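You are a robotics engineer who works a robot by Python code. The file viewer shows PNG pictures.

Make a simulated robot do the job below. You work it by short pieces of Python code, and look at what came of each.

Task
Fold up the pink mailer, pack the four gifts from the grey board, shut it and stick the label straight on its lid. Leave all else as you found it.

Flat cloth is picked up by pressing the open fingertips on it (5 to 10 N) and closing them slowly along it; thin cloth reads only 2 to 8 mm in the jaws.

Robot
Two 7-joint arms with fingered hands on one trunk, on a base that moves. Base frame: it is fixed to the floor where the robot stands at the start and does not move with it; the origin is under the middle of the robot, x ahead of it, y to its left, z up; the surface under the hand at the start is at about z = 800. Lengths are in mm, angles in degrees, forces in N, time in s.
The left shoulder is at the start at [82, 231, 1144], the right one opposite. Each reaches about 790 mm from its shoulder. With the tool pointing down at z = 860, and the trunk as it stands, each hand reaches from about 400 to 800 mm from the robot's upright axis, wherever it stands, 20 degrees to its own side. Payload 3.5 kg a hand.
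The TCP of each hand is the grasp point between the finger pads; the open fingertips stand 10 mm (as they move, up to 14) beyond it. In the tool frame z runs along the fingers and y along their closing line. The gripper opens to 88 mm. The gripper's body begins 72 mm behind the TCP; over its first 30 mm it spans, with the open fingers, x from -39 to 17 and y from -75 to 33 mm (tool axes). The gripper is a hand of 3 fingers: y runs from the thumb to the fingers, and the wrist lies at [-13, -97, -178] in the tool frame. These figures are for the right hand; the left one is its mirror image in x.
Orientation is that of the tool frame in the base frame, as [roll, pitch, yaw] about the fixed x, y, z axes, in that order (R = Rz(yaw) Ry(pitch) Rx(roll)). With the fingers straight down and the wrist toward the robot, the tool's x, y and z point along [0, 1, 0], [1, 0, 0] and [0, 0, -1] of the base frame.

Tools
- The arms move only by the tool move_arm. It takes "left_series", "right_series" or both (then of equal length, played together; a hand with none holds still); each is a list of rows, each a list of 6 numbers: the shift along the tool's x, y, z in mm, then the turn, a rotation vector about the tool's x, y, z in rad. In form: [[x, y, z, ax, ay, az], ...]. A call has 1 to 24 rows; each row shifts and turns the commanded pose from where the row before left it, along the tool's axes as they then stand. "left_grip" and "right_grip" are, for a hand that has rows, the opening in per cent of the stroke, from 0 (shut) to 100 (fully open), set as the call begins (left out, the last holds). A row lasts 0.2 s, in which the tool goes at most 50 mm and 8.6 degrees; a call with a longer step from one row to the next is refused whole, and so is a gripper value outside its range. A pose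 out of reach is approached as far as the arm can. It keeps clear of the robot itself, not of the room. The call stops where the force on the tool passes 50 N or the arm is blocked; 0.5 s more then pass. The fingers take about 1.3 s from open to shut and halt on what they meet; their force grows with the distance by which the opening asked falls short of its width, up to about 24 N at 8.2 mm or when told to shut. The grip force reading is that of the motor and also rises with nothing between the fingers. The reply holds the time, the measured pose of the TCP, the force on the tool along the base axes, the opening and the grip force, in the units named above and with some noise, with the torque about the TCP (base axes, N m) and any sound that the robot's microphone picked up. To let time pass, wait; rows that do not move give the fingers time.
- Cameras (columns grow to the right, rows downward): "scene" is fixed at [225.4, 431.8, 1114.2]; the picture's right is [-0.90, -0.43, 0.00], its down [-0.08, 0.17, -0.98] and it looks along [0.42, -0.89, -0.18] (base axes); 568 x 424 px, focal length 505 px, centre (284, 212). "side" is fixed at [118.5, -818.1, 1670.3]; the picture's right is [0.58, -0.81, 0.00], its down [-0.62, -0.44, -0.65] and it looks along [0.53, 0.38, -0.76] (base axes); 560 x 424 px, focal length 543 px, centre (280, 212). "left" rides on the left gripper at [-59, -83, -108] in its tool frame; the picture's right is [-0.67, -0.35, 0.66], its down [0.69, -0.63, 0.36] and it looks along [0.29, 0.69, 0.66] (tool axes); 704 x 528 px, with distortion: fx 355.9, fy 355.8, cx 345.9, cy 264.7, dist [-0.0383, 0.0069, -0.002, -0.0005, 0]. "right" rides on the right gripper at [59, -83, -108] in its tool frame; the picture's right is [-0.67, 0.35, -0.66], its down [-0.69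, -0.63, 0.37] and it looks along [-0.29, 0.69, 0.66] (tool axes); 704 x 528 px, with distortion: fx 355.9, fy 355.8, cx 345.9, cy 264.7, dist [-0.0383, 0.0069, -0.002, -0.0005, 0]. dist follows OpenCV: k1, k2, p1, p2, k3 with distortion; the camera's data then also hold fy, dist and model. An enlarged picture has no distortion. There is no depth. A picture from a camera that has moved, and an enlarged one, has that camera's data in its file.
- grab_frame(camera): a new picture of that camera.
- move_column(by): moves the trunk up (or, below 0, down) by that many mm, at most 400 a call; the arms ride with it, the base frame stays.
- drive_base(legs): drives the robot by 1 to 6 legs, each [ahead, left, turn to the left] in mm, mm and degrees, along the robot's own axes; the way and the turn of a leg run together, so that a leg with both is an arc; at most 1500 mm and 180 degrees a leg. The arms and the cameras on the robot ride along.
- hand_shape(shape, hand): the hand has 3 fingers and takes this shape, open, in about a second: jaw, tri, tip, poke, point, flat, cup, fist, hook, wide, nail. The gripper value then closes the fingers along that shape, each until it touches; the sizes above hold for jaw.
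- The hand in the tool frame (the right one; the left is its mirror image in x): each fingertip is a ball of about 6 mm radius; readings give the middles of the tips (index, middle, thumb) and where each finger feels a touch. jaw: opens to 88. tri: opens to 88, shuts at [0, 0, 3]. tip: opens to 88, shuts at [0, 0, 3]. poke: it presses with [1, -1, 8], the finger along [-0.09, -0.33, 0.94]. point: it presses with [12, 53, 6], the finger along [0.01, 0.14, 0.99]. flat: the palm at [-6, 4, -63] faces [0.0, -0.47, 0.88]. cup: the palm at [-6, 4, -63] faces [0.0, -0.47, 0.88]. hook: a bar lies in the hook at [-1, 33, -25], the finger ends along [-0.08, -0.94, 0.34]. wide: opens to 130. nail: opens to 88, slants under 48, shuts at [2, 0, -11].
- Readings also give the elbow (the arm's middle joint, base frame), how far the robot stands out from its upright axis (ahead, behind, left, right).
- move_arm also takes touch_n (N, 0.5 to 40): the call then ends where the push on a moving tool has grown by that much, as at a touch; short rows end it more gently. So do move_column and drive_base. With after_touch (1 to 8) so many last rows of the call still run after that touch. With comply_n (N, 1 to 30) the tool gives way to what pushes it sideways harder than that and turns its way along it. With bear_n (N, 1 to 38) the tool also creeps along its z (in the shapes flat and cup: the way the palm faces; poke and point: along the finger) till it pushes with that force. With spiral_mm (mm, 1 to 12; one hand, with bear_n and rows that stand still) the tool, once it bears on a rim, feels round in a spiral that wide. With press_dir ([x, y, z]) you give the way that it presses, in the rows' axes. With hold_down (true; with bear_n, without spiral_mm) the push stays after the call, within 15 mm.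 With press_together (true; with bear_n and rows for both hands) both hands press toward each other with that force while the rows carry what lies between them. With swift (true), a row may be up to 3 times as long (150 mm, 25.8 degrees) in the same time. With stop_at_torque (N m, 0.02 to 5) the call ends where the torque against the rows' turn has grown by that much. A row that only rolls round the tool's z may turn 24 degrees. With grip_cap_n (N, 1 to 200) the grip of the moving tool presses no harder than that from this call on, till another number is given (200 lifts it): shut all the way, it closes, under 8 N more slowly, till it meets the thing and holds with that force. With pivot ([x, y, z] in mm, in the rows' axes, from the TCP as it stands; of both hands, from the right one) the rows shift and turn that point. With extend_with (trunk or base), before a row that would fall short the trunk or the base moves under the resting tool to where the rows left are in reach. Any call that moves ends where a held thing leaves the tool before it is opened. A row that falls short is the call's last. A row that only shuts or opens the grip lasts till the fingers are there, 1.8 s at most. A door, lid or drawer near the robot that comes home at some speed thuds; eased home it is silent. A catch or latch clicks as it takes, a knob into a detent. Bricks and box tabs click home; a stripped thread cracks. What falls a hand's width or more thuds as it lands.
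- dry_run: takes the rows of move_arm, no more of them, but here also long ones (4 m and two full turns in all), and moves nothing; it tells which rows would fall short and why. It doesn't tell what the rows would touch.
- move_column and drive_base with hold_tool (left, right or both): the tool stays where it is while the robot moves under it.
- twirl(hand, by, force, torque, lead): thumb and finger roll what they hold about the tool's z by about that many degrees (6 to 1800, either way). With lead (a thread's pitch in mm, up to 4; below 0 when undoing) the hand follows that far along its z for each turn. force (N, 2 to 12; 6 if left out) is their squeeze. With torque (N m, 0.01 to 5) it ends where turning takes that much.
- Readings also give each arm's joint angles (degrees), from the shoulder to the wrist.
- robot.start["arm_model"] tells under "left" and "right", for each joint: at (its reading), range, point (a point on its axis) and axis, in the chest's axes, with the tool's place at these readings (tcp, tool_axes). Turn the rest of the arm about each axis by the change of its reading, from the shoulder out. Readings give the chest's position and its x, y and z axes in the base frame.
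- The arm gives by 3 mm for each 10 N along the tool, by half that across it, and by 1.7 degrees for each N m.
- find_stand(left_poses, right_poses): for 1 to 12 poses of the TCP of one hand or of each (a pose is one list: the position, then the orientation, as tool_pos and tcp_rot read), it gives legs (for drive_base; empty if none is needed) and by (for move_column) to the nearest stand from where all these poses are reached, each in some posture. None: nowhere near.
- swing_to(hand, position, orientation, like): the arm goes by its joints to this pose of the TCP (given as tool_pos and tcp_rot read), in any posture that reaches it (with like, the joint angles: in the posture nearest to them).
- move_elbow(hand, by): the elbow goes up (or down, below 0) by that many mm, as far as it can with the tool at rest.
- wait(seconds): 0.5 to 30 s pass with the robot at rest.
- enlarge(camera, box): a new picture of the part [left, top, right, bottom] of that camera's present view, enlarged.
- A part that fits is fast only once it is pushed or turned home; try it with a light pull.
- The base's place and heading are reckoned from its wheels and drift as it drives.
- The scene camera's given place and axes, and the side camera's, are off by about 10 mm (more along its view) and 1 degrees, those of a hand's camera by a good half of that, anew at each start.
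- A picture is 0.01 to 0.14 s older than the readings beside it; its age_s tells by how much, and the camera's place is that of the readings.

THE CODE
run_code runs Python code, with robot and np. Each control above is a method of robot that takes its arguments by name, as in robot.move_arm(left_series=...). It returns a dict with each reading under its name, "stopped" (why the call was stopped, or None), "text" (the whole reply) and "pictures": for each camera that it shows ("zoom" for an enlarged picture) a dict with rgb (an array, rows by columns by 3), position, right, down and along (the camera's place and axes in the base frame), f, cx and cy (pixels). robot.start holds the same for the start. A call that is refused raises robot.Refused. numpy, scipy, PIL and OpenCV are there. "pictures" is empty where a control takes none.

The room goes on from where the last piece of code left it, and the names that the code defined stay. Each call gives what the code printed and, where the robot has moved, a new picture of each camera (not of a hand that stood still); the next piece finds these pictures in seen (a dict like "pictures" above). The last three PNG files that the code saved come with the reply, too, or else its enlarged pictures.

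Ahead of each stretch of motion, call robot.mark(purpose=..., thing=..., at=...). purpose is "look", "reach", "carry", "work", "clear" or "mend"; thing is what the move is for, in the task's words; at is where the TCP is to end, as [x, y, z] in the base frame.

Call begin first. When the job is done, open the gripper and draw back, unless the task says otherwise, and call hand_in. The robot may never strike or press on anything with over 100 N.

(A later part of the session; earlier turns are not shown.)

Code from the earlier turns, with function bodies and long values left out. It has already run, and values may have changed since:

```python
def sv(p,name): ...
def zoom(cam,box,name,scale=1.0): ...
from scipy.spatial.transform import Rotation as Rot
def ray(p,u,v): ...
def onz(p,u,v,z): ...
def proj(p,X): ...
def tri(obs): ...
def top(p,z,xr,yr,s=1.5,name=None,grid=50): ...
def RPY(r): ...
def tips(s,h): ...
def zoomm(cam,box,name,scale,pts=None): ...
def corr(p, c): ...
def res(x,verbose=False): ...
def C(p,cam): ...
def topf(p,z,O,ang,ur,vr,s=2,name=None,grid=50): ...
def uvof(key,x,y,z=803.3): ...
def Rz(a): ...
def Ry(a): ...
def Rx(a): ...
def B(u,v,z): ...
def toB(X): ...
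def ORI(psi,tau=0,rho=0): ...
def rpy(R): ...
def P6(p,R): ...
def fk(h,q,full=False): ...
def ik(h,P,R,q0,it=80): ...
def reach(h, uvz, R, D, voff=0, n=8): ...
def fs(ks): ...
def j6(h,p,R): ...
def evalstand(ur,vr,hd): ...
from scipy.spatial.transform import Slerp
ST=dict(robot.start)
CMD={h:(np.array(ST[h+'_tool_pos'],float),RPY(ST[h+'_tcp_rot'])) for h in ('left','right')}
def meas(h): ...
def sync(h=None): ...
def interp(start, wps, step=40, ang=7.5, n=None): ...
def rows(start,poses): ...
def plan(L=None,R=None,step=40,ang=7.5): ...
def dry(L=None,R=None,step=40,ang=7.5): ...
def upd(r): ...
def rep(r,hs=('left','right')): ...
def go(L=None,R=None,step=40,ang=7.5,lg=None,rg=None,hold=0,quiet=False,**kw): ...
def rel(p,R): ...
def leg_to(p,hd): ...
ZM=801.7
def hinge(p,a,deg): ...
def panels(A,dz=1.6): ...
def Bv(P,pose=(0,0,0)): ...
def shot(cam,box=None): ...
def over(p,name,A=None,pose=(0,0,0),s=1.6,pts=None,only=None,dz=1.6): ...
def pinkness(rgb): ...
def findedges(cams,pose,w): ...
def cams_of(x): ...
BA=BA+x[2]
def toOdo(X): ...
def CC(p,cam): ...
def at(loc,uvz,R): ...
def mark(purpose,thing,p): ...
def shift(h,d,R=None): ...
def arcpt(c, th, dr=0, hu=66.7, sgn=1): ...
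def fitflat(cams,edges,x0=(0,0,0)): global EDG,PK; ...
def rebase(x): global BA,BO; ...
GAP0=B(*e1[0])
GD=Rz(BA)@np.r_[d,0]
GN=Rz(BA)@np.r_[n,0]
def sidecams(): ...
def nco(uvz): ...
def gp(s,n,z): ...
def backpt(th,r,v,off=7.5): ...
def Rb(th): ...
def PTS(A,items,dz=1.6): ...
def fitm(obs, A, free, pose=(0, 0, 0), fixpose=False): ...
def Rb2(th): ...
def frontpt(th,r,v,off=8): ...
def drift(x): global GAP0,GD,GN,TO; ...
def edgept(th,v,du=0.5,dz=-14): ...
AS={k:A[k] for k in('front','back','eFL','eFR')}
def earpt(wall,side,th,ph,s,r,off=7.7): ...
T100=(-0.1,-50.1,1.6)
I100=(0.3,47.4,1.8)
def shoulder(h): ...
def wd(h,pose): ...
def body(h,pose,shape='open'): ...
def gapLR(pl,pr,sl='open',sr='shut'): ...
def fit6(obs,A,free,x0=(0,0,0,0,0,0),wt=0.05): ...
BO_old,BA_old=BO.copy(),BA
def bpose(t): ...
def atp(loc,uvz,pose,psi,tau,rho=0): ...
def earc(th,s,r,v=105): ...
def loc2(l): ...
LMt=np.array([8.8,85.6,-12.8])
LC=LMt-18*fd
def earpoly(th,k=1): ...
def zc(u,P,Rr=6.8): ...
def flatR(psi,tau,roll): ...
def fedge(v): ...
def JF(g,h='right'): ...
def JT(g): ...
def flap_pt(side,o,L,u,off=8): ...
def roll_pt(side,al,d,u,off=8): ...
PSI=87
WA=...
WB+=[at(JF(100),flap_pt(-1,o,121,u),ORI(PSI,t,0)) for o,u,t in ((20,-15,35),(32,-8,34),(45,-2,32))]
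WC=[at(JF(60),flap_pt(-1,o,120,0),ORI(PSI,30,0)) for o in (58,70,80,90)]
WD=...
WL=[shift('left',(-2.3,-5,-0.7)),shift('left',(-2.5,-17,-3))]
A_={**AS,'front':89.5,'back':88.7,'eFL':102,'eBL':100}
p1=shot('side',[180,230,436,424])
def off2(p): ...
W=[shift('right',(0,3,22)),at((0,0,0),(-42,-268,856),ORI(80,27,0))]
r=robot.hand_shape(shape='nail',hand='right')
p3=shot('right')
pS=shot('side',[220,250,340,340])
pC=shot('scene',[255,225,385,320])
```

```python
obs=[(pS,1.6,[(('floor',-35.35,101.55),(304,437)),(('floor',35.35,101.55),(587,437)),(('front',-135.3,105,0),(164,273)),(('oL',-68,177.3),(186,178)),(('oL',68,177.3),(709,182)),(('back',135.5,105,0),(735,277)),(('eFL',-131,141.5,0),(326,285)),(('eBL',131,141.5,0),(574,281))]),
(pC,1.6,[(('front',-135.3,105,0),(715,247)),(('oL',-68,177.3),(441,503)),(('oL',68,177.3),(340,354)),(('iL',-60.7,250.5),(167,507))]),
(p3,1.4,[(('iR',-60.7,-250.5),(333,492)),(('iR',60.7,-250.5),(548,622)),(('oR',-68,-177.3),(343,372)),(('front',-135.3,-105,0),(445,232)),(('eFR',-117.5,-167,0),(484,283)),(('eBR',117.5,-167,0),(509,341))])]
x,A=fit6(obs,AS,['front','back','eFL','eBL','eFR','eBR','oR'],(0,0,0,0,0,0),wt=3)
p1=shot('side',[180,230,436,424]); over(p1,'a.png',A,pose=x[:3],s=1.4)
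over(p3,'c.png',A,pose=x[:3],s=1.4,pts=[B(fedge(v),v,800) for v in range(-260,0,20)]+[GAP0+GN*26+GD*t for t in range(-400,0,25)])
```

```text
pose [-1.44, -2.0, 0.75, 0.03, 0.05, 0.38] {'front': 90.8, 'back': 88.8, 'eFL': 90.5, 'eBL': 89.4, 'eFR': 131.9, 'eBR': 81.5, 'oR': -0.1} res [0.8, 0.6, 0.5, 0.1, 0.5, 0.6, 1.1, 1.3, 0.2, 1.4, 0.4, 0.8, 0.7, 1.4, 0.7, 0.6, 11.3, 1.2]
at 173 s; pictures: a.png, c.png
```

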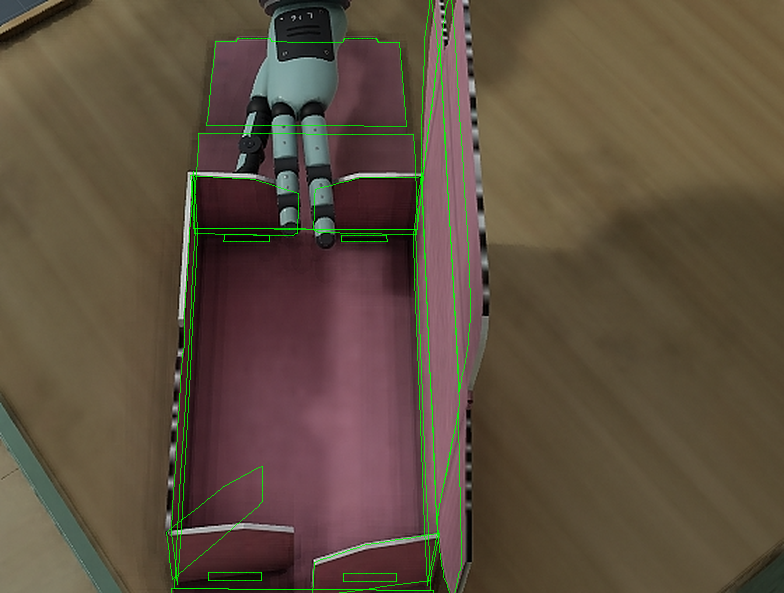

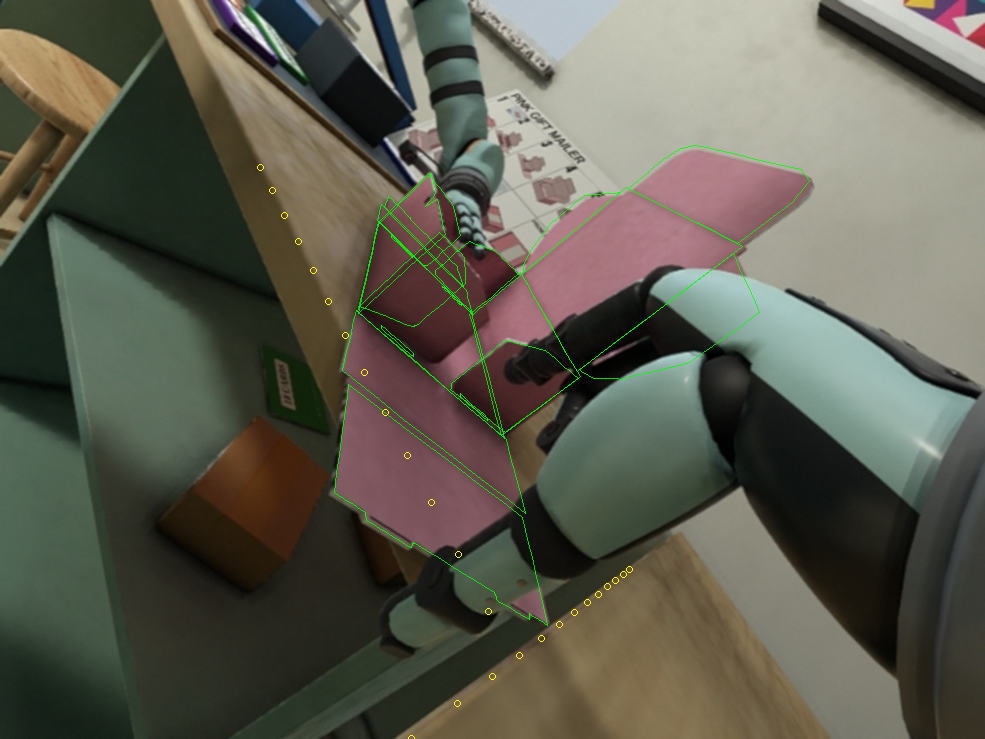

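```python
rebase(x[:3]); AS.update(front=90.8,back=88.5,eFL=90.5,eBL=89.4,eFR=99.6,eBR=81.5)
E0=toB(toOdo([407.6,-290.8,800])); E1=toB(toOdo([261.8,-734.6,800]))
PRESS=BO_old+Rz(BA_old)@np.array([109,-347,800.]); print('press corner',toB(PRESS),off2(toB(PRESS)))
sync('left'); sync('right')
def lowcheck(pose,h='right'):
    a,ra=body(h,pose,'none'); out=[]
    for q,rr in zip(toB(a),ra): out.append((int(q[2]-rr-800),int(off2(q))))
    return out
NT3=np.array([0.7,-22,-12.]); NI3=np.array([0.7,21.5,-10.5])
Pin=at(NT3,(-41,-268,792),ORI(76,31,0))
print(lowcheck(Pin),toB(Pin[0]+Pin[1]@NI3))
dn=CMD['left'][1].T@[0,0,-1]
mark('work','left ears of the mailer',shift('left',(0,0,-4))[0])
r=go(L=[shift('left',(0,0,-2))],hold=5,bear_n=13,press_dir=[float(a) for a in dn],hold_down=True)
mark('reach','right inner wall of the mailer',Pin[0])
r=go(R=[at(NT3,(-42,-274,815),ORI(77,30,0)),Pin],rg=36,step=14,hold=1); print(ST['right_fingertips']); rep(r,['left'])
p3=shot('right'); over(p3,'c.png',AS,s=1.4,pts=tips(ST,'right'))
p1=shot('side',[180,230,436,424]); over(p1,'a.png',AS,s=1.4)
```

```text
press corner [ 143.7 -323.1  800. ] 130.3369321814948
[(14, -2), (45, 83), (33, 39), (35, -3), (37, -30), (4, -1)] [ -31.8 -231.1  813.1]
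t 174.7 stopped: None
left B [ -1.1 136.1 791.9] cmdErr [ 1.1 -0.9 -0.1] 0.7 F [-0.6  0.6 14.1] w 0.3 ff 0.1 q [75, 42, -90, 55, -26, 71, 47]
   tips [[-6.4, 77.4, 853.5], [13.9, 70.3, 851.8], [-33.5, 113.5, 849.9]] elbow [-253.  360. 1038.]
  >> left_touch: [[-11.5, 59.0, -37.7], [11.4, 62.5, -38.1], -]
  >> left joints allow a turn about the tool's z of: [30.0, -210.0]
  >> stops so far: 1, the hardest at 56 N
t 176.3 stopped: None
right B [ -34.1 -245.3  790.4] cmdErr [ 0.2 -1.4 -2.6] 0.2 F [ 0.1 -0.3 -0.2] w 29.1 ff 0.0 q [22, 74, -39, 95, -37, 45, 66]
   tips [[-33.2, -235.9, 809.8], [-33.4, -270.2, 824.8], [-40.7, -268.5, 789.5]] elbow [-297. -533. 1022.]
  >> left_touch: [[-11.1, 59.1, -36.4], [11.0, 57.2, -36.8], -]
  >> right joints allow a turn about the tool's z of: [140.0, -230.0]
  >> stops so far: 1, the hardest at 56 N
[[1.4, 18.0, -11.8], [-6.7, -2.8, -41.9], [0.9, -21.1, -11.7]]
t 176.3 stopped: None
left B [ -2.8 135.8 793.9] cmdErr [-1.7 -0.3  2. ] 0.0 F [-1.2 -0.6 16.1] w 80.5 ff 0.0 q [75, 43, -90, 55, -26, 70, 48]
   tips [[-6.3, 77.5, 852.6], [11.3, 69.4, 855.9], [-35.2, 113.2, 851.9]] elbow [-250.  362. 1039.]
  >> left_touch: [[-11.1, 59.1, -36.4], [11.0, 57.2, -36.8], -]
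  >> right joints allow a turn about the tool's z of: [140.0, -230.0]
  >> stops so far: 1, the hardest at 56 N
at 176 s; pictures: scene, right, side, c.png, a.png
```

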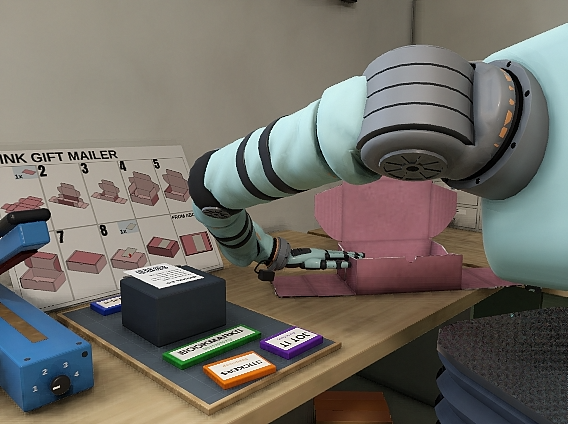

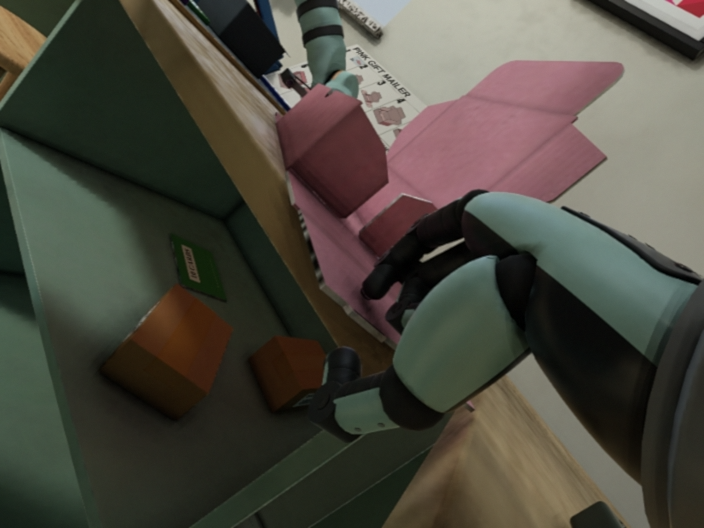

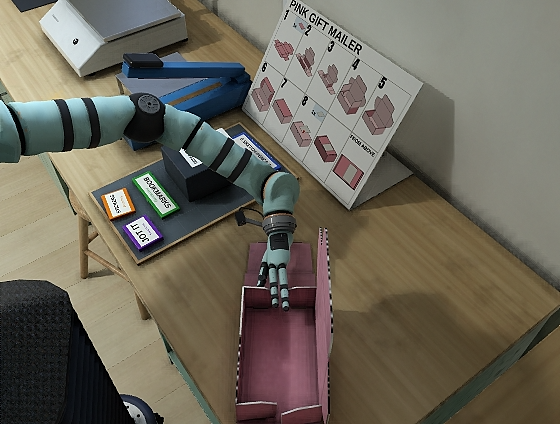

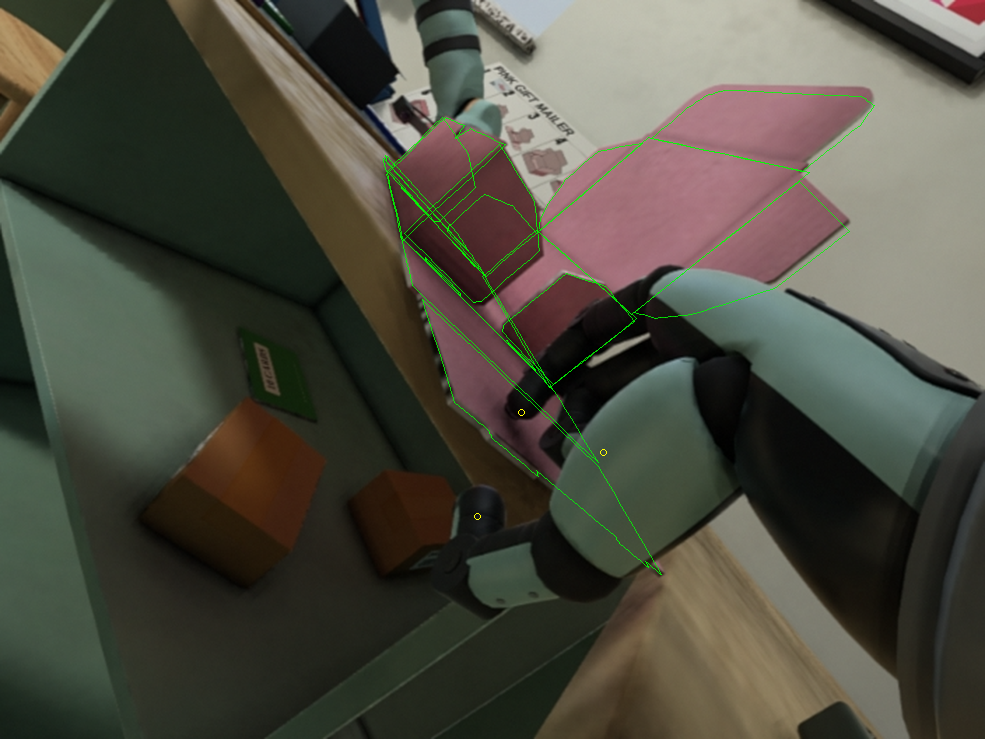

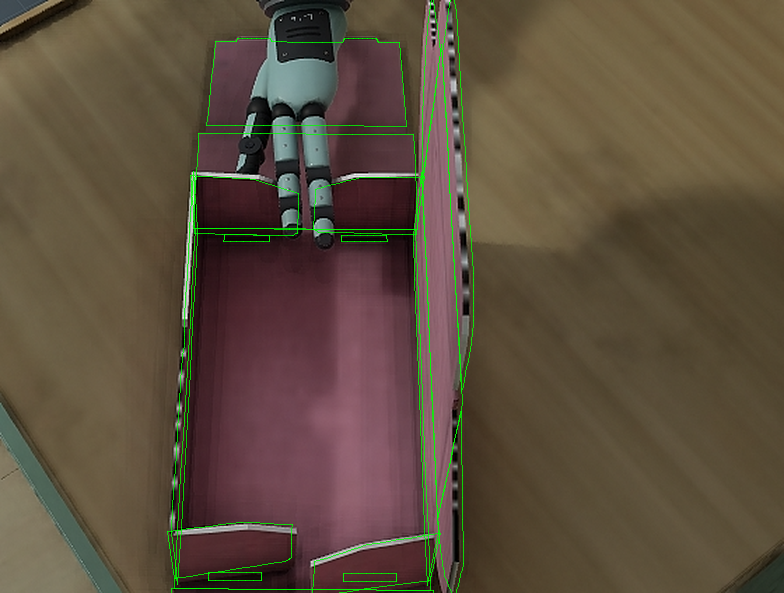

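```python
NT3=np.array([0.9,-21.1,-11.7]); NI3=np.array([1.2,18.2,-11.5])
sync('right')
def rotU(pose,v0,z0,deg,lift=0):
    p,R=pose; M=Rz(BA)@Rx(deg)@Rz(-BA); c=B(0,v0,z0)
    return (c+M@(p-c)+np.array([0,0,lift]),M@R)
Pi=[at(NT3,(-39,-258,791),ORI(76,32,0)),at(NT3,(-36,-242.5,791),ORI(76,32,0))]
Pe=at(NT3,(-36,-242.5,793.5),ORI(76,24,0))
Wk=[Pe]+[rotU(Pe,-180.5,802.4,-k,k*0.03) for k in range(10,81,10)]
def kinkpt(side,k,d,u,off=8,z0=805):
    a=np.radians(k); return np.array([u,side*(180.5+d*np.cos(a)+off*np.sin(a)),z0+d*np.sin(a)-off*np.cos(a)])
sl=Slerp([0,1],Rot.from_matrix([Wk[-1][1],ORI(80,25,0)]))
Wm=[at(NT3,kinkpt(-1,k,d,-36),sl(t).as_matrix()) for k,d,t in ((84,61,0.17),(88,60,0.34),(94,59,0.5),(102,58,0.66),(112,56,0.8),(122,55,0.92),(132,54,1))]
for w in Pi+Wk+Wm: print(toB(w[0]+w[1]@NT3).round(0),toB(w[0]+w[1]@NI3).round(0),toB(w[0]+w[1]@np.array([0,25,-68])).round(0),toB(j6('right',*w)).round(0),round(wd('right',w)))
r=dry(R=Pi+Wk); r=dry(R=Pi+Wk+Wm)
```

```text
[ -39. -258.  791.] [ -31. -225.  812.] [ -36. -249.  863.] [ -63. -409.  892.] 444
[ -36. -243.  791.] [ -28. -210.  812.] [ -33. -234.  863.] [ -60. -394.  892.] 442
[ -36. -243.  794.] [ -28. -208.  809.] [ -30. -224.  864.] [ -56. -378.  914.] 430
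[ -36. -243.  805.] [ -28. -206.  814.] [ -30. -213.  871.] [ -56. -356.  947.] 410
[ -36. -242.  816.] [ -28. -204.  819.] [ -30. -200.  875.] [ -56. -328.  976.] 395
[ -36. -239.  827.] [ -28. -200.  823.] [ -30. -188.  878.] [ -56. -296.  999.] 384
[ -36. -234.  837.] [ -28. -197.  826.] [ -30. -174.  879.] [ -56. -260. 1017.] 379
[ -36. -227.  846.] [ -28. -193.  829.] [ -30. -162.  877.] [ -56. -222. 1028.] 379
[ -36. -219.  853.] [ -28. -188.  831.] [ -30. -149.  873.] [ -56. -182. 1032.] 386
[ -36. -210.  860.] [ -28. -183.  832.] [ -30. -138.  866.] [ -56. -143. 1029.] 398
[ -36. -200.  864.] [ -28. -178.  833.] [ -30. -128.  858.] [ -56. -105. 1019.] 414
[ -36. -195.  865.] [ -28. -166.  839.] [ -31. -123.  876.] [ -55. -139. 1038.] 397
[ -36. -191.  865.] [ -29. -157.  846.] [ -32. -124.  893.] [ -54. -178. 1046.] 385
[ -36. -184.  864.] [ -29. -147.  854.] [ -32. -125.  907.] [ -53. -213. 1044.] 380
[ -36. -176.  863.] [ -29. -138.  862.] [ -32. -128.  918.] [ -51. -245. 1033.] 380
[ -36. -167.  860.] [ -30. -129.  866.] [ -32. -130.  923.] [ -49. -267. 1012.] 386
[ -36. -158.  856.] [ -30. -121.  868.] [ -32. -133.  924.] [ -48. -283.  989.] 394
[ -36. -150.  850.] [ -30. -115.  867.] [ -32. -133.  921.] [ -47. -289.  969.] 402
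every row is in reach
right fingertips at the last pose, as now bent (base frame): [[285.0, -661.0, 831.0], [294.0, -654.0, 867.0], [260.0, -666.0, 865.0]]
every row is in reach
right fingertips at the last pose, as now bent (base frame): [[337.0, -622.0, 867.0], [310.0, -643.0, 884.0], [302.0, -638.0, 849.0]]
at 176 s; pictures: scene, side
```

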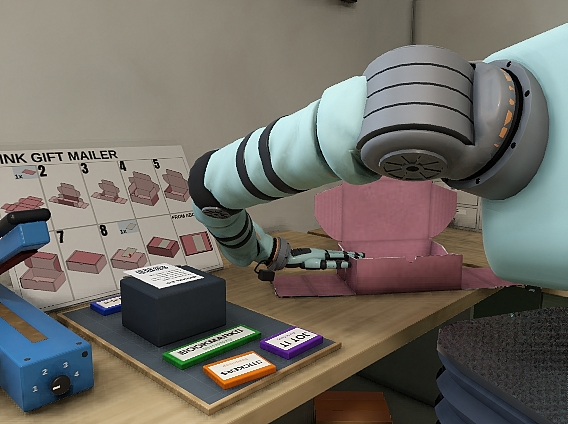

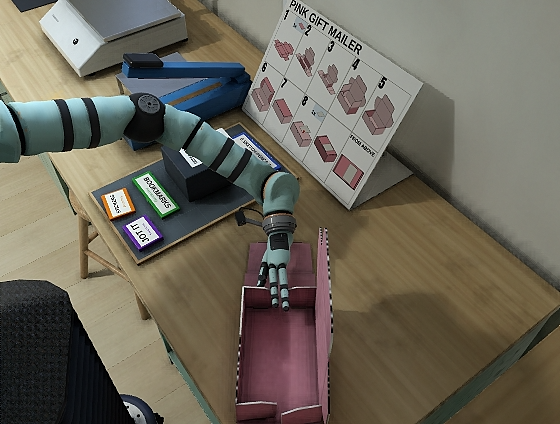

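```python
r=go(R=Pi,step=13,quiet=True)
mark('work','right inner wall of the mailer',Wk[-1][0])
r=go(R=Wk[:5],step=10,ang=5); print(ST['right_fingertips']); rep(r,['left'])
A_={**AS,'front':92,'back':90,'sR':20,'iR':20}
p3=shot('right'); over(p3,'c.png',A_,s=1.4,pts=tips(ST,'right'))
p2=shot('scene',[400,210,560,330]); over(p2,'b.png',A_,s=1.4)
```

```text
t 180.4 stopped: None
right B [ -29.  -216.8  821. ] cmdErr [0.3 0.6 0.8] 0.3 F [-1.5  0.8  0.3] w 31.9 ff 0.0 q [79, 79, -89, 116, -114, 49, 155]
   tips [[-26.9, -192.5, 825.5], [-27.1, -210.2, 860.7], [-35.9, -234.8, 837.9]] elbow [-191. -484. 1141.]
  >> left_touch: [[-11.1, 59.0, -37.4], [11.0, 58.6, -40.4], -]
  >> right_touch: [[2.9, 18.8, -4.4], -, [1.2, -22.3, -17.1]]
  >> right joints allow a turn about the tool's z of: [10.0, -280.0]
  >> stops so far: 1, the hardest at 56 N
[[1.7, 22.2, -11.0], [-7.0, -3.6, -39.5], [0.6, -22.8, -11.7]]
t 180.4 stopped: None
left B [ -0.7 136.5 792.5] cmdErr [0.4 0.3 0.6] 0.1 F [-1.4  0.4 12.8] w 80.5 ff 0.0 q [75, 42, -90, 55, -26, 70, 48]
   tips [[-4.3, 79.1, 850.2], [16.2, 69.8, 855.7], [-33.0, 113.7, 850.4]] elbow [-253.  362. 1038.]
  >> left_touch: [[-11.1, 59.0, -37.4], [11.0, 58.6, -40.4], -]
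  >> right_touch: [[2.9, 18.8, -4.4], -, [1.2, -22.3, -17.1]]
  >> right joints allow a turn about the tool's z of: [10.0, -280.0]
  >> stops so far: 1, the hardest at 56 N
at 180 s; pictures: scene, right, left, side, c.png, b.png
```

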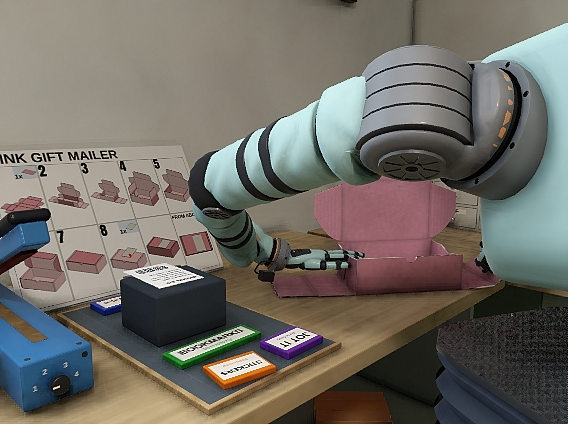

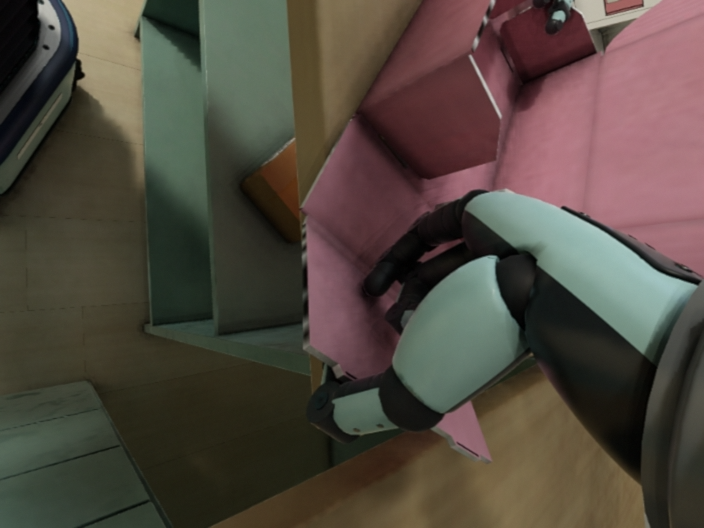

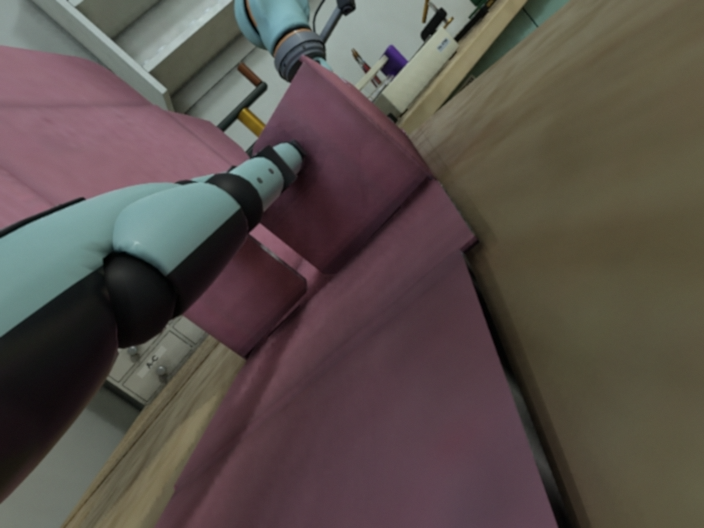

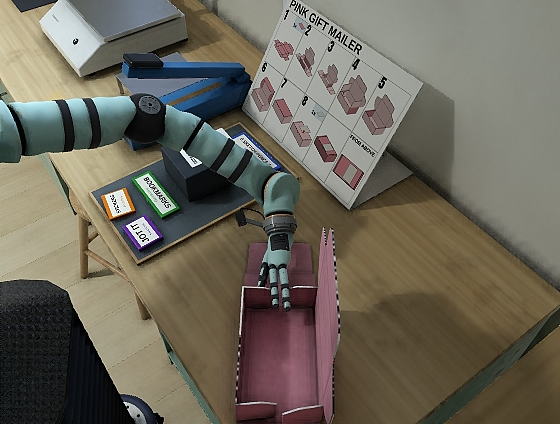

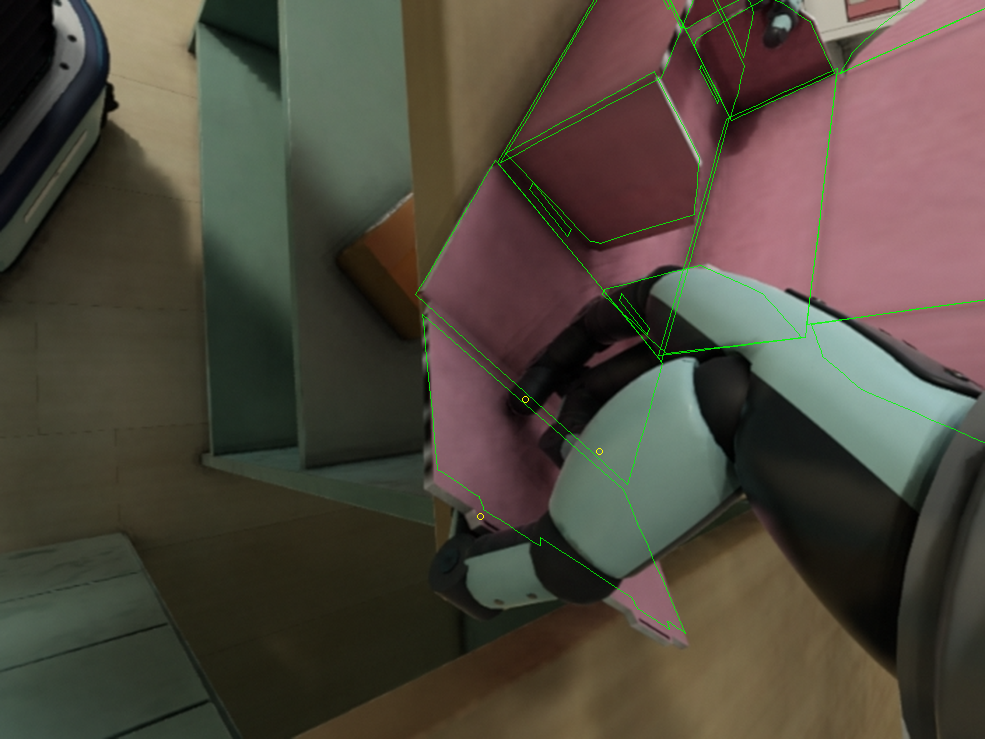

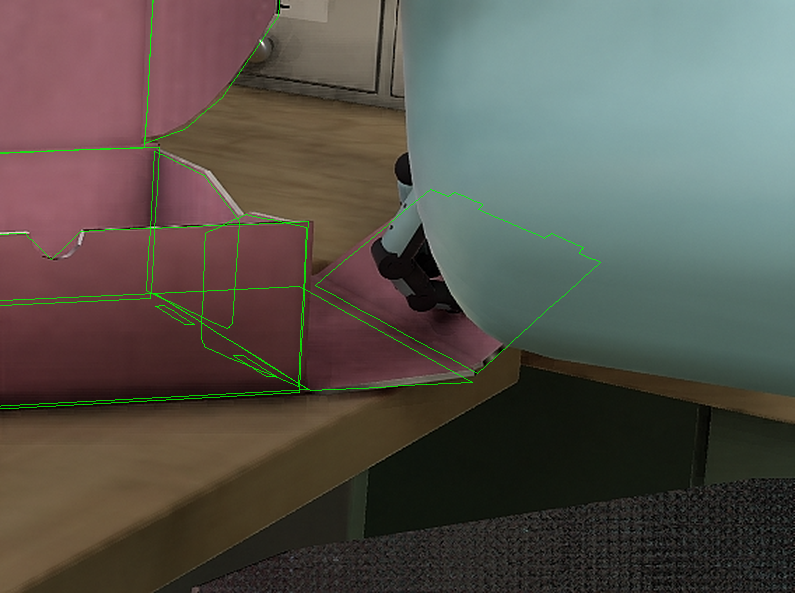

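```python
r=go(R=Wk[5:],step=10,ang=5); print(ST['right_fingertips']); rep(r,['left'])
A_={**AS,'front':92,'back':90,'oR':3,'sR':38,'iR':38}
p3=shot('right'); over(p3,'c.png',A_,s=1.4,pts=tips(ST,'right'))
p2=shot('scene',[400,210,560,330]); over(p2,'b.png',A_,s=1.4)
```

```text
t 182.6 stopped: None
right B [ -30.  -196.1  841.3] cmdErr [-0.7  2.   0.1] 0.2 F [-1.1 -2.3  0.9] w 31.4 ff 0.1 q [100, 52, -106, 107, -132, 93, 156]
   tips [[-27.9, -174.6, 829.0], [-27.9, -165.5, 867.4], [-37.3, -198.5, 865.9]] elbow [-112. -344. 1167.]
  >> left_touch: [[-12.5, 58.3, -38.6], [13.6, 59.5, -43.1], [-35.8, 53.4, -36.4]]
  >> right_touch: [-, -, [1.0, -19.8, -15.5]]
  >> right joints allow a turn about the tool's z of: [20.0, -140.0]
  >> stops so far: 1, the hardest at 56 N
[[1.7, 22.2, -11.0], [-7.0, -3.6, -39.5], [1.1, -22.7, -12.1]]
t 182.6 stopped: None
left B [ -0.7 138.  791.7] cmdErr [ 0.5  1.8 -0.2] 0.4 F [1.2 0.7 6.8] w 80.5 ff 0.0 q [75, 43, -90, 56, -26, 70, 48]
   tips [[-5.9, 78.4, 850.8], [18.4, 73.8, 852.7], [-32.5, 114.0, 851.4]] elbow [-252.  363. 1041.]
  >> left_touch: [[-12.5, 58.3, -38.6], [13.6, 59.5, -43.1], [-35.8, 53.4, -36.4]]
  >> right_touch: [-, -, [1.0, -19.8, -15.5]]
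  >> right joints allow a turn about the tool's z of: [20.0, -140.0]
  >> stops so far: 1, the hardest at 56 N
at 183 s; pictures: scene, right, side, c.png, b.png
```

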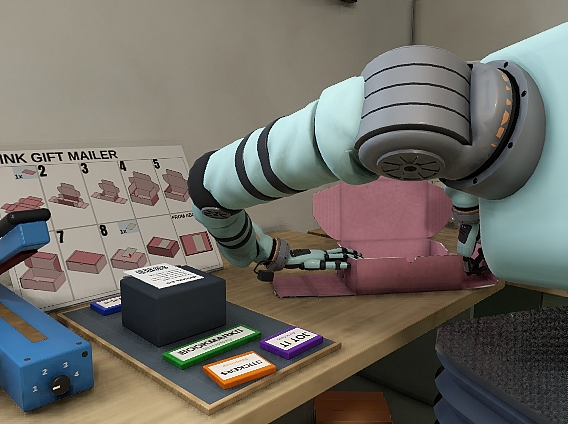

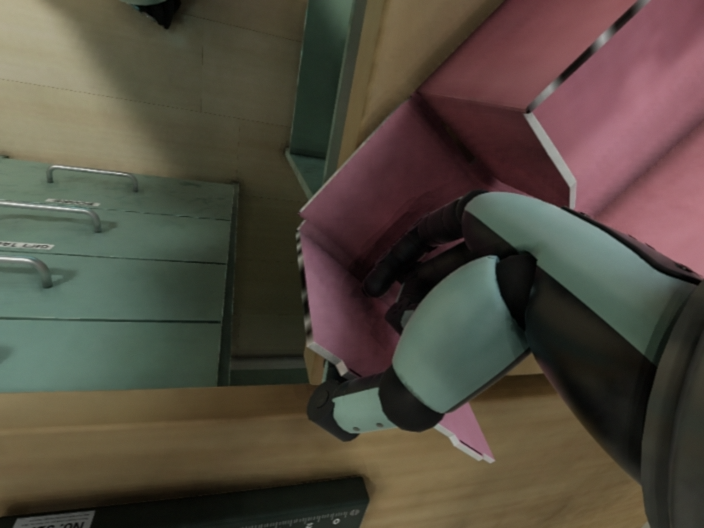

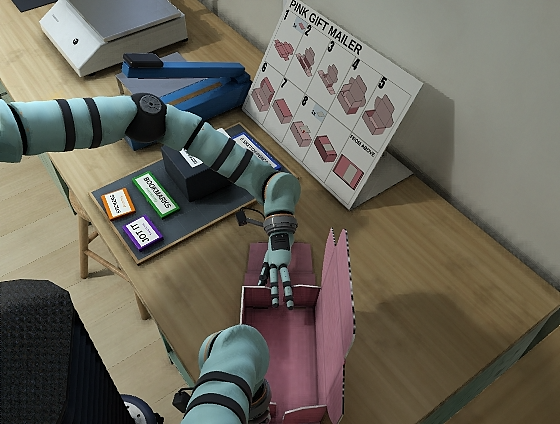

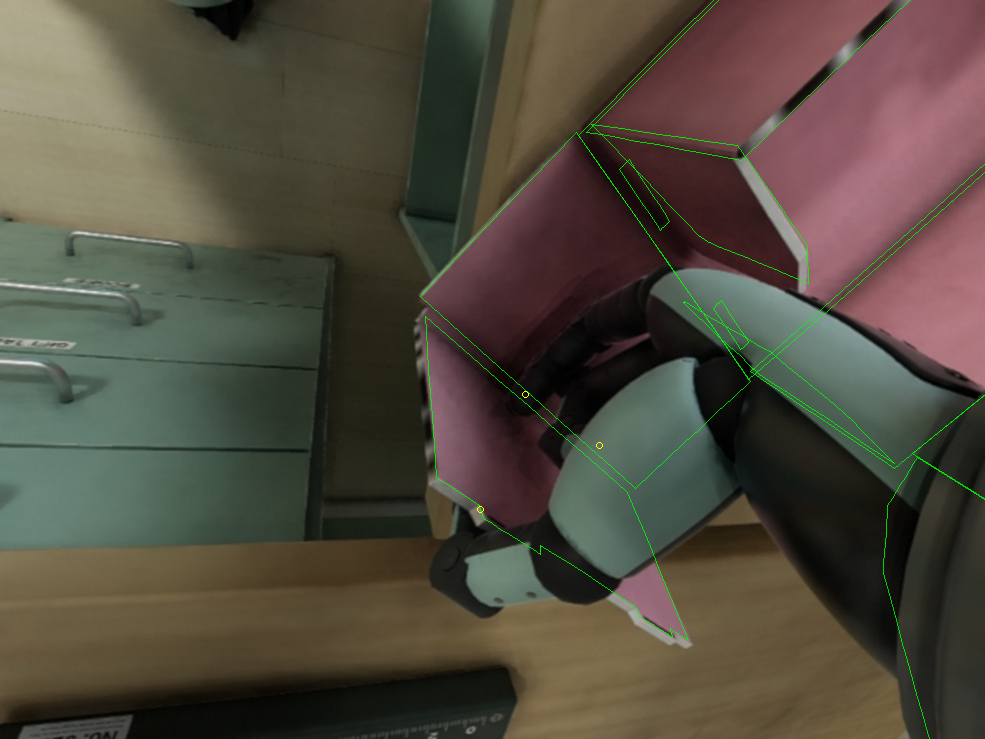

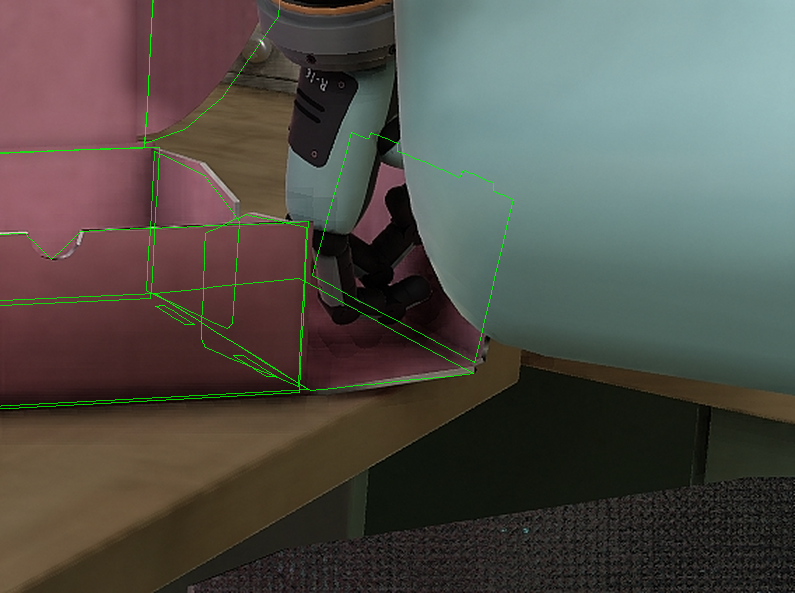

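```python
mark('work','right inner wall of the mailer',Wm[-1][0])
r=go(R=Wm,step=10,ang=6); print(ST['right_fingertips']); rep(r,['left']); print([l for l in r['text'].split('\n') if 'press' in l])
A_={**AS,'front':92,'back':85,'oR':3,'sR':65,'iR':65}
p3=shot('right'); over(p3,'c.png',A_,s=1.4,pts=tips(ST,'right'))
p2=shot('scene',[400,210,560,330]); over(p2,'b.png',A_,s=1.4)
pS=shot('side',[220,250,340,340]); over(pS,'a.png',A_,s=1.4,pts=tips(ST,'left'),only=['eFL','eBL','slot'])
```

```text
t 187.0 stopped: None
right B [ -32.7 -125.5  847.1] cmdErr [-1.7  1.3 -1.7] 0.4 F [ 0.1 -1.1  1. ] w 30.9 ff 0.0 q [48, 73, -56, 109, -61, 29, 110]
   tips [[-31.7, -109.8, 866.3], [-29.3, -146.1, 881.5], [-38.1, -149.0, 849.2]] elbow [-223. -498. 1053.]
  >> left_touch: [[-12.2, 60.0, -40.9], [10.5, 60.9, -44.2], [-32.5, 53.2, -37.1]]
  >> right_touch: [-, -, [5.8, -17.2, -5.8]]
  >> right joints allow a turn about the tool's z of: [10.0, -250.0]
  >> stops so far: 1, the hardest at 56 N
[[1.7, 22.2, -11.0], [-7.0, -3.6, -39.5], [1.2, -21.0, -11.9]]
t 187.0 stopped: None
left B [ -0.6 138.4 789. ] cmdErr [ 0.6  2.3 -2.9] 0.5 F [0.8 0.4 8.2] w 80.5 ff 0.0 q [74, 42, -90, 54, -26, 71, 48]
   tips [[-4.4, 80.2, 850.5], [15.0, 73.3, 850.8], [-31.1, 114.7, 848.3]] elbow [-251.  358. 1037.]
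  >> left_touch: [[-12.2, 60.0, -40.9], [10.5, 60.9, -44.2], [-32.5, 53.2, -37.1]]
  >> right_touch: [-, -, [5.8, -17.2, -5.8]]
  >> right joints allow a turn about the tool's z of: [10.0, -250.0]
  >> stops so far: 1, the hardest at 56 N
['left_still pressing with: 13']
at 187 s; pictures: scene, right, left, side, c.png, b.png, a.png
```

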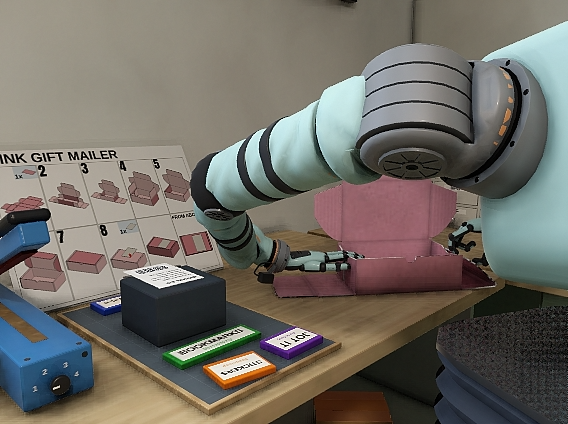

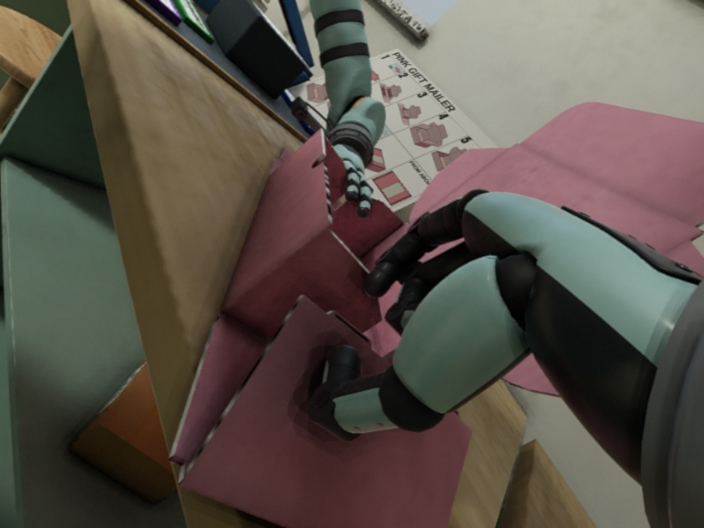

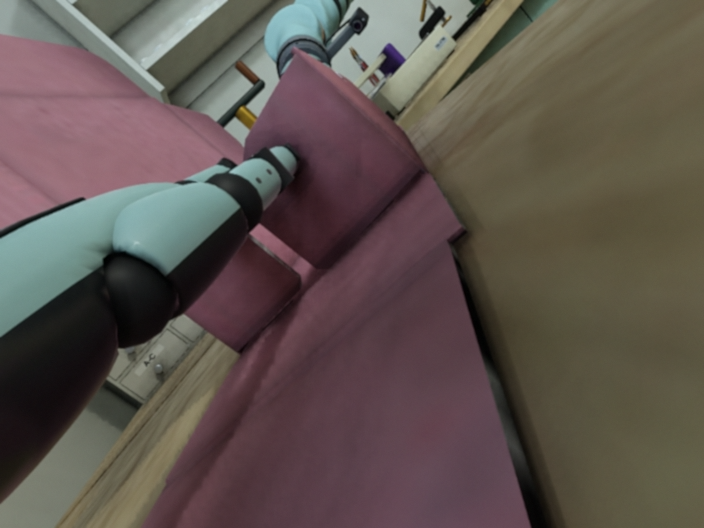

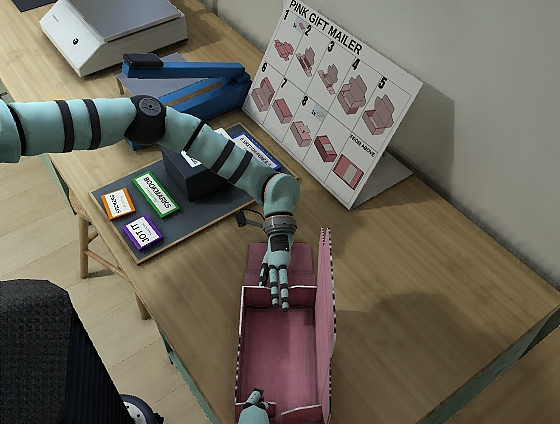

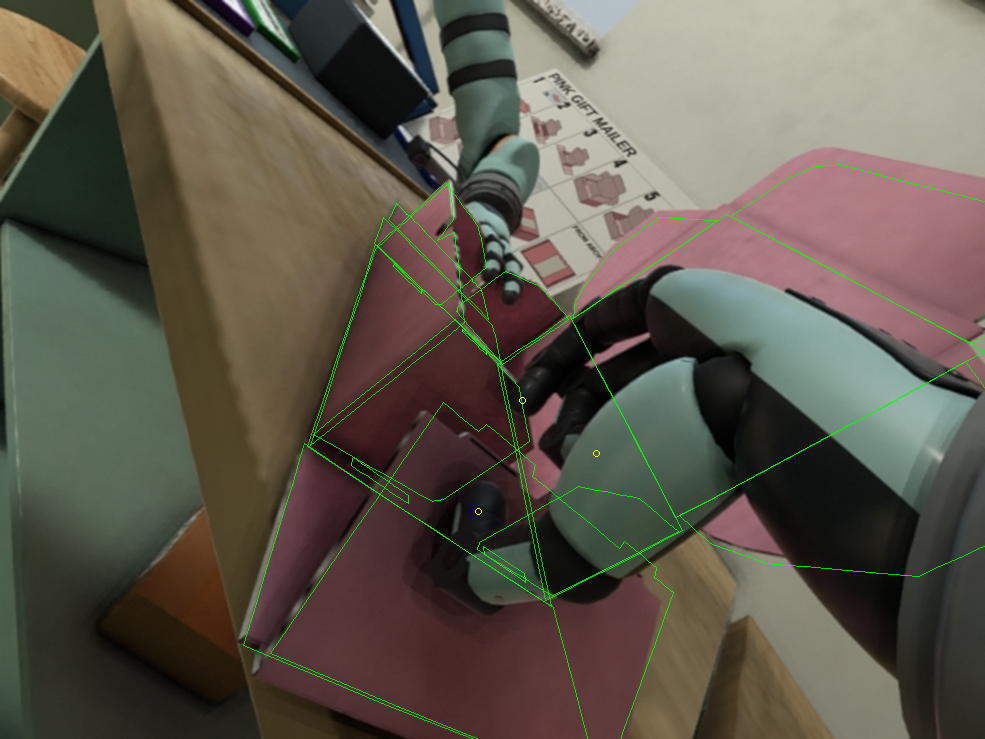

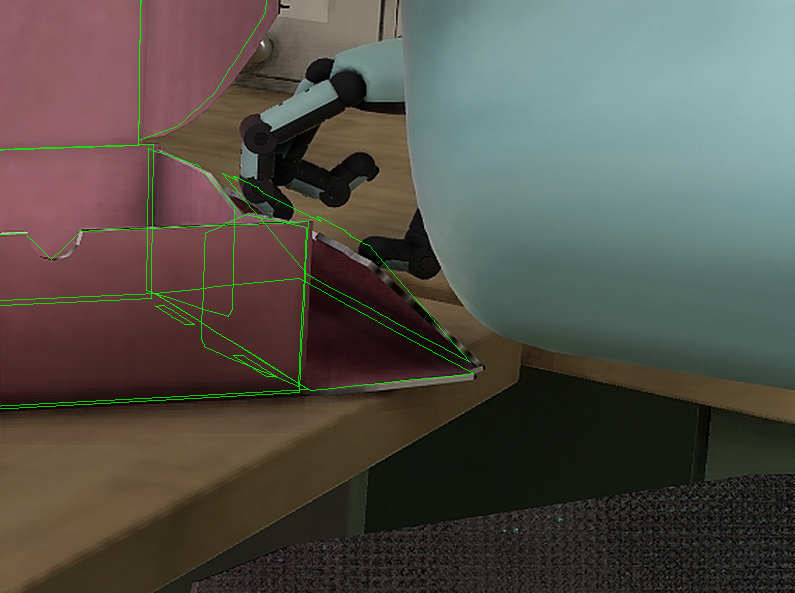

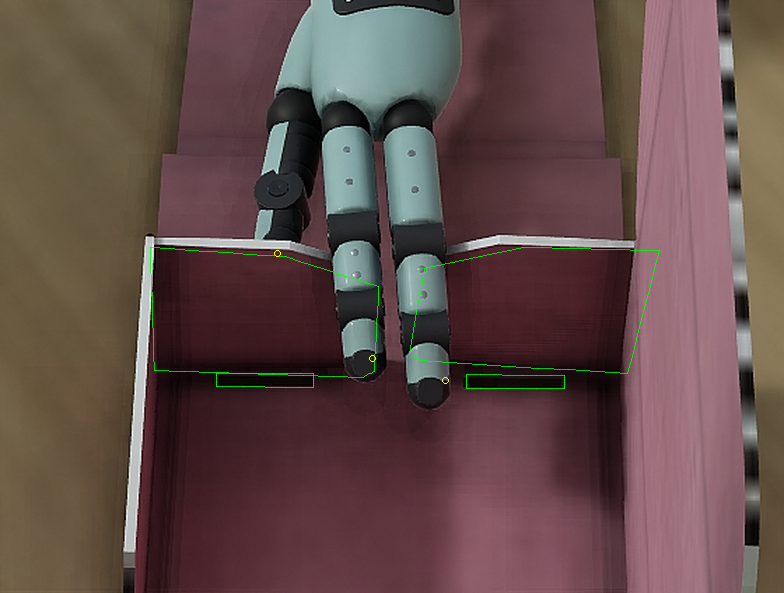

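```python
sync('left'); sync('right'); p,R=CMD['left']; c0=toB(p+R@LC); print(c0)
Rfl=ORI(-80,-10,0)
WL=[at(LC,c0+[10,0,24],flatR(-83,29,0)),at(LC,c0+[34,0,46],flatR(-80,27,0)),at(LC,(36,74,918),flatR(-80,20,0)),at(LMt,(16,5,880),ORI(-80,0,0)),at(LMt,(10,-10,822),Rfl)]
for w in WL: print([toB(w[0]+w[1]@np.array(l,float)).round(0).tolist() for l in (LMt,(-36,46,-38),(-22,0,-62))],round(wd('left',w)))
r=dry(L=WL)
WR=[at(NT3,(-40,-178,872),ORI(79,25,0)),at(NT3,(-46,-215,900),ORI(72,26,0)),at(I100,(-72,-222,900),ORI(58,30,0)),at(I100,(-86,-206,845),ORI(48,34,0)),at(I100,(-82,-200,786),ORI(46,35,0))]
WI=[at(I100,q,ORI(46,35,0)) for q in ((-60,-176,782),(-59,-174,800),(-54,-170,813))]
WO=[at(I100,flap_pt(-1,o,58,u),ORI(ps,t,0)) for o,u,ps,t in ((30,-44,50,34),(45,-34,55,32),(60,-26,60,29),(75,-20,64,26),(86,-18,66,24),(94,-18,66,23))]
for w in WR+WI+WO: print(toB(w[0]+w[1]@I100).round(0),toB(w[0]+w[1]@T100).round(0),int(off2(toB(w[0]+w[1]@T100))),lowcheck(w)[:3],round(wd('right',w)))
r=dry(R=WR+WI+WO)
```

```text
[ 13.1  90.4 847.4]
[[25.0, 73.0, 867.0], [-25.0, 114.0, 870.0], [-17.0, 167.0, 869.0]] 550
[[50.0, 73.0, 889.0], [-2.0, 111.0, 893.0], [3.0, 165.0, 894.0]] 550
[[39.0, 58.0, 911.0], [-13.0, 95.0, 921.0], [-8.0, 148.0, 928.0]] 520
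[[16.0, 5.0, 880.0], [-35.0, 36.0, 905.0], [-29.0, 84.0, 929.0]] 488
[[10.0, -10.0, 822.0], [-40.0, 16.0, 854.0], [-33.0, 59.0, 885.0]] 497
every row is in reach
left fingertips at the last pose, as now bent (base frame): [[430.0, -585.0, 826.0], [436.0, -601.0, 819.0], [437.0, -548.0, 847.0]]
[ -26. -112.  889.] [ -43. -198.  848.] -80 [(105, -71), (140, 9), (122, -35)] 390
[ -25. -151.  918.] [ -51. -235.  875.] -56 [(131, -58), (166, 25), (148, -14)] 367
[ -72. -222.  900.] [-116. -294.  851.] -46 [(101, -70), (133, 13), (120, -14)] 311
[ -86. -206.  845.] [-140. -266.  791.] -82 [(35, -122), (63, -41), (54, -59)] 302
[ -82. -200.  786.] [-137. -258.  730.] -88 [(-26, -130), (0, -51), (-6, -67)] 343
[ -60. -176.  782.] [-115. -234.  726.] -94 [(-30, -137), (-3, -57), (-10, -73)] 353
[ -59. -174.  800.] [-114. -232.  744.] -95 [(-12, -138), (14, -58), (7, -74)] 340
[ -54. -170.  813.] [-109. -228.  757.] -95 [(0, -138), (27, -58), (20, -74)] 333
[ -44. -162.  824.] [ -96. -224.  769.] -90 [(13, -126), (42, -44), (33, -64)] 339
[ -34. -155.  837.] [ -81. -223.  786.] -83 [(33, -111), (63, -27), (52, -52)] 346
[ -26. -144.  848.] [ -68. -218.  801.] -79 [(52, -100), (85, -15), (71, -45)] 355
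[ -20. -131.  856.] [ -58. -210.  813.] -80 [(69, -96), (103, -12), (86, -45)] 363
[ -18. -120.  859.] [ -54. -202.  820.] -84 [(78, -98), (114, -15), (95, -49)] 366
[ -18. -112.  860.] [ -54. -194.  822.] -90 [(82, -105), (119, -22), (98, -56)] 364
every row is in reach
right fingertips at the last pose, as now bent (base frame): [[316.0, -638.0, 863.0], [284.0, -651.0, 880.0], [276.0, -644.0, 847.0]]
at 187 s; pictures: scene, side
```

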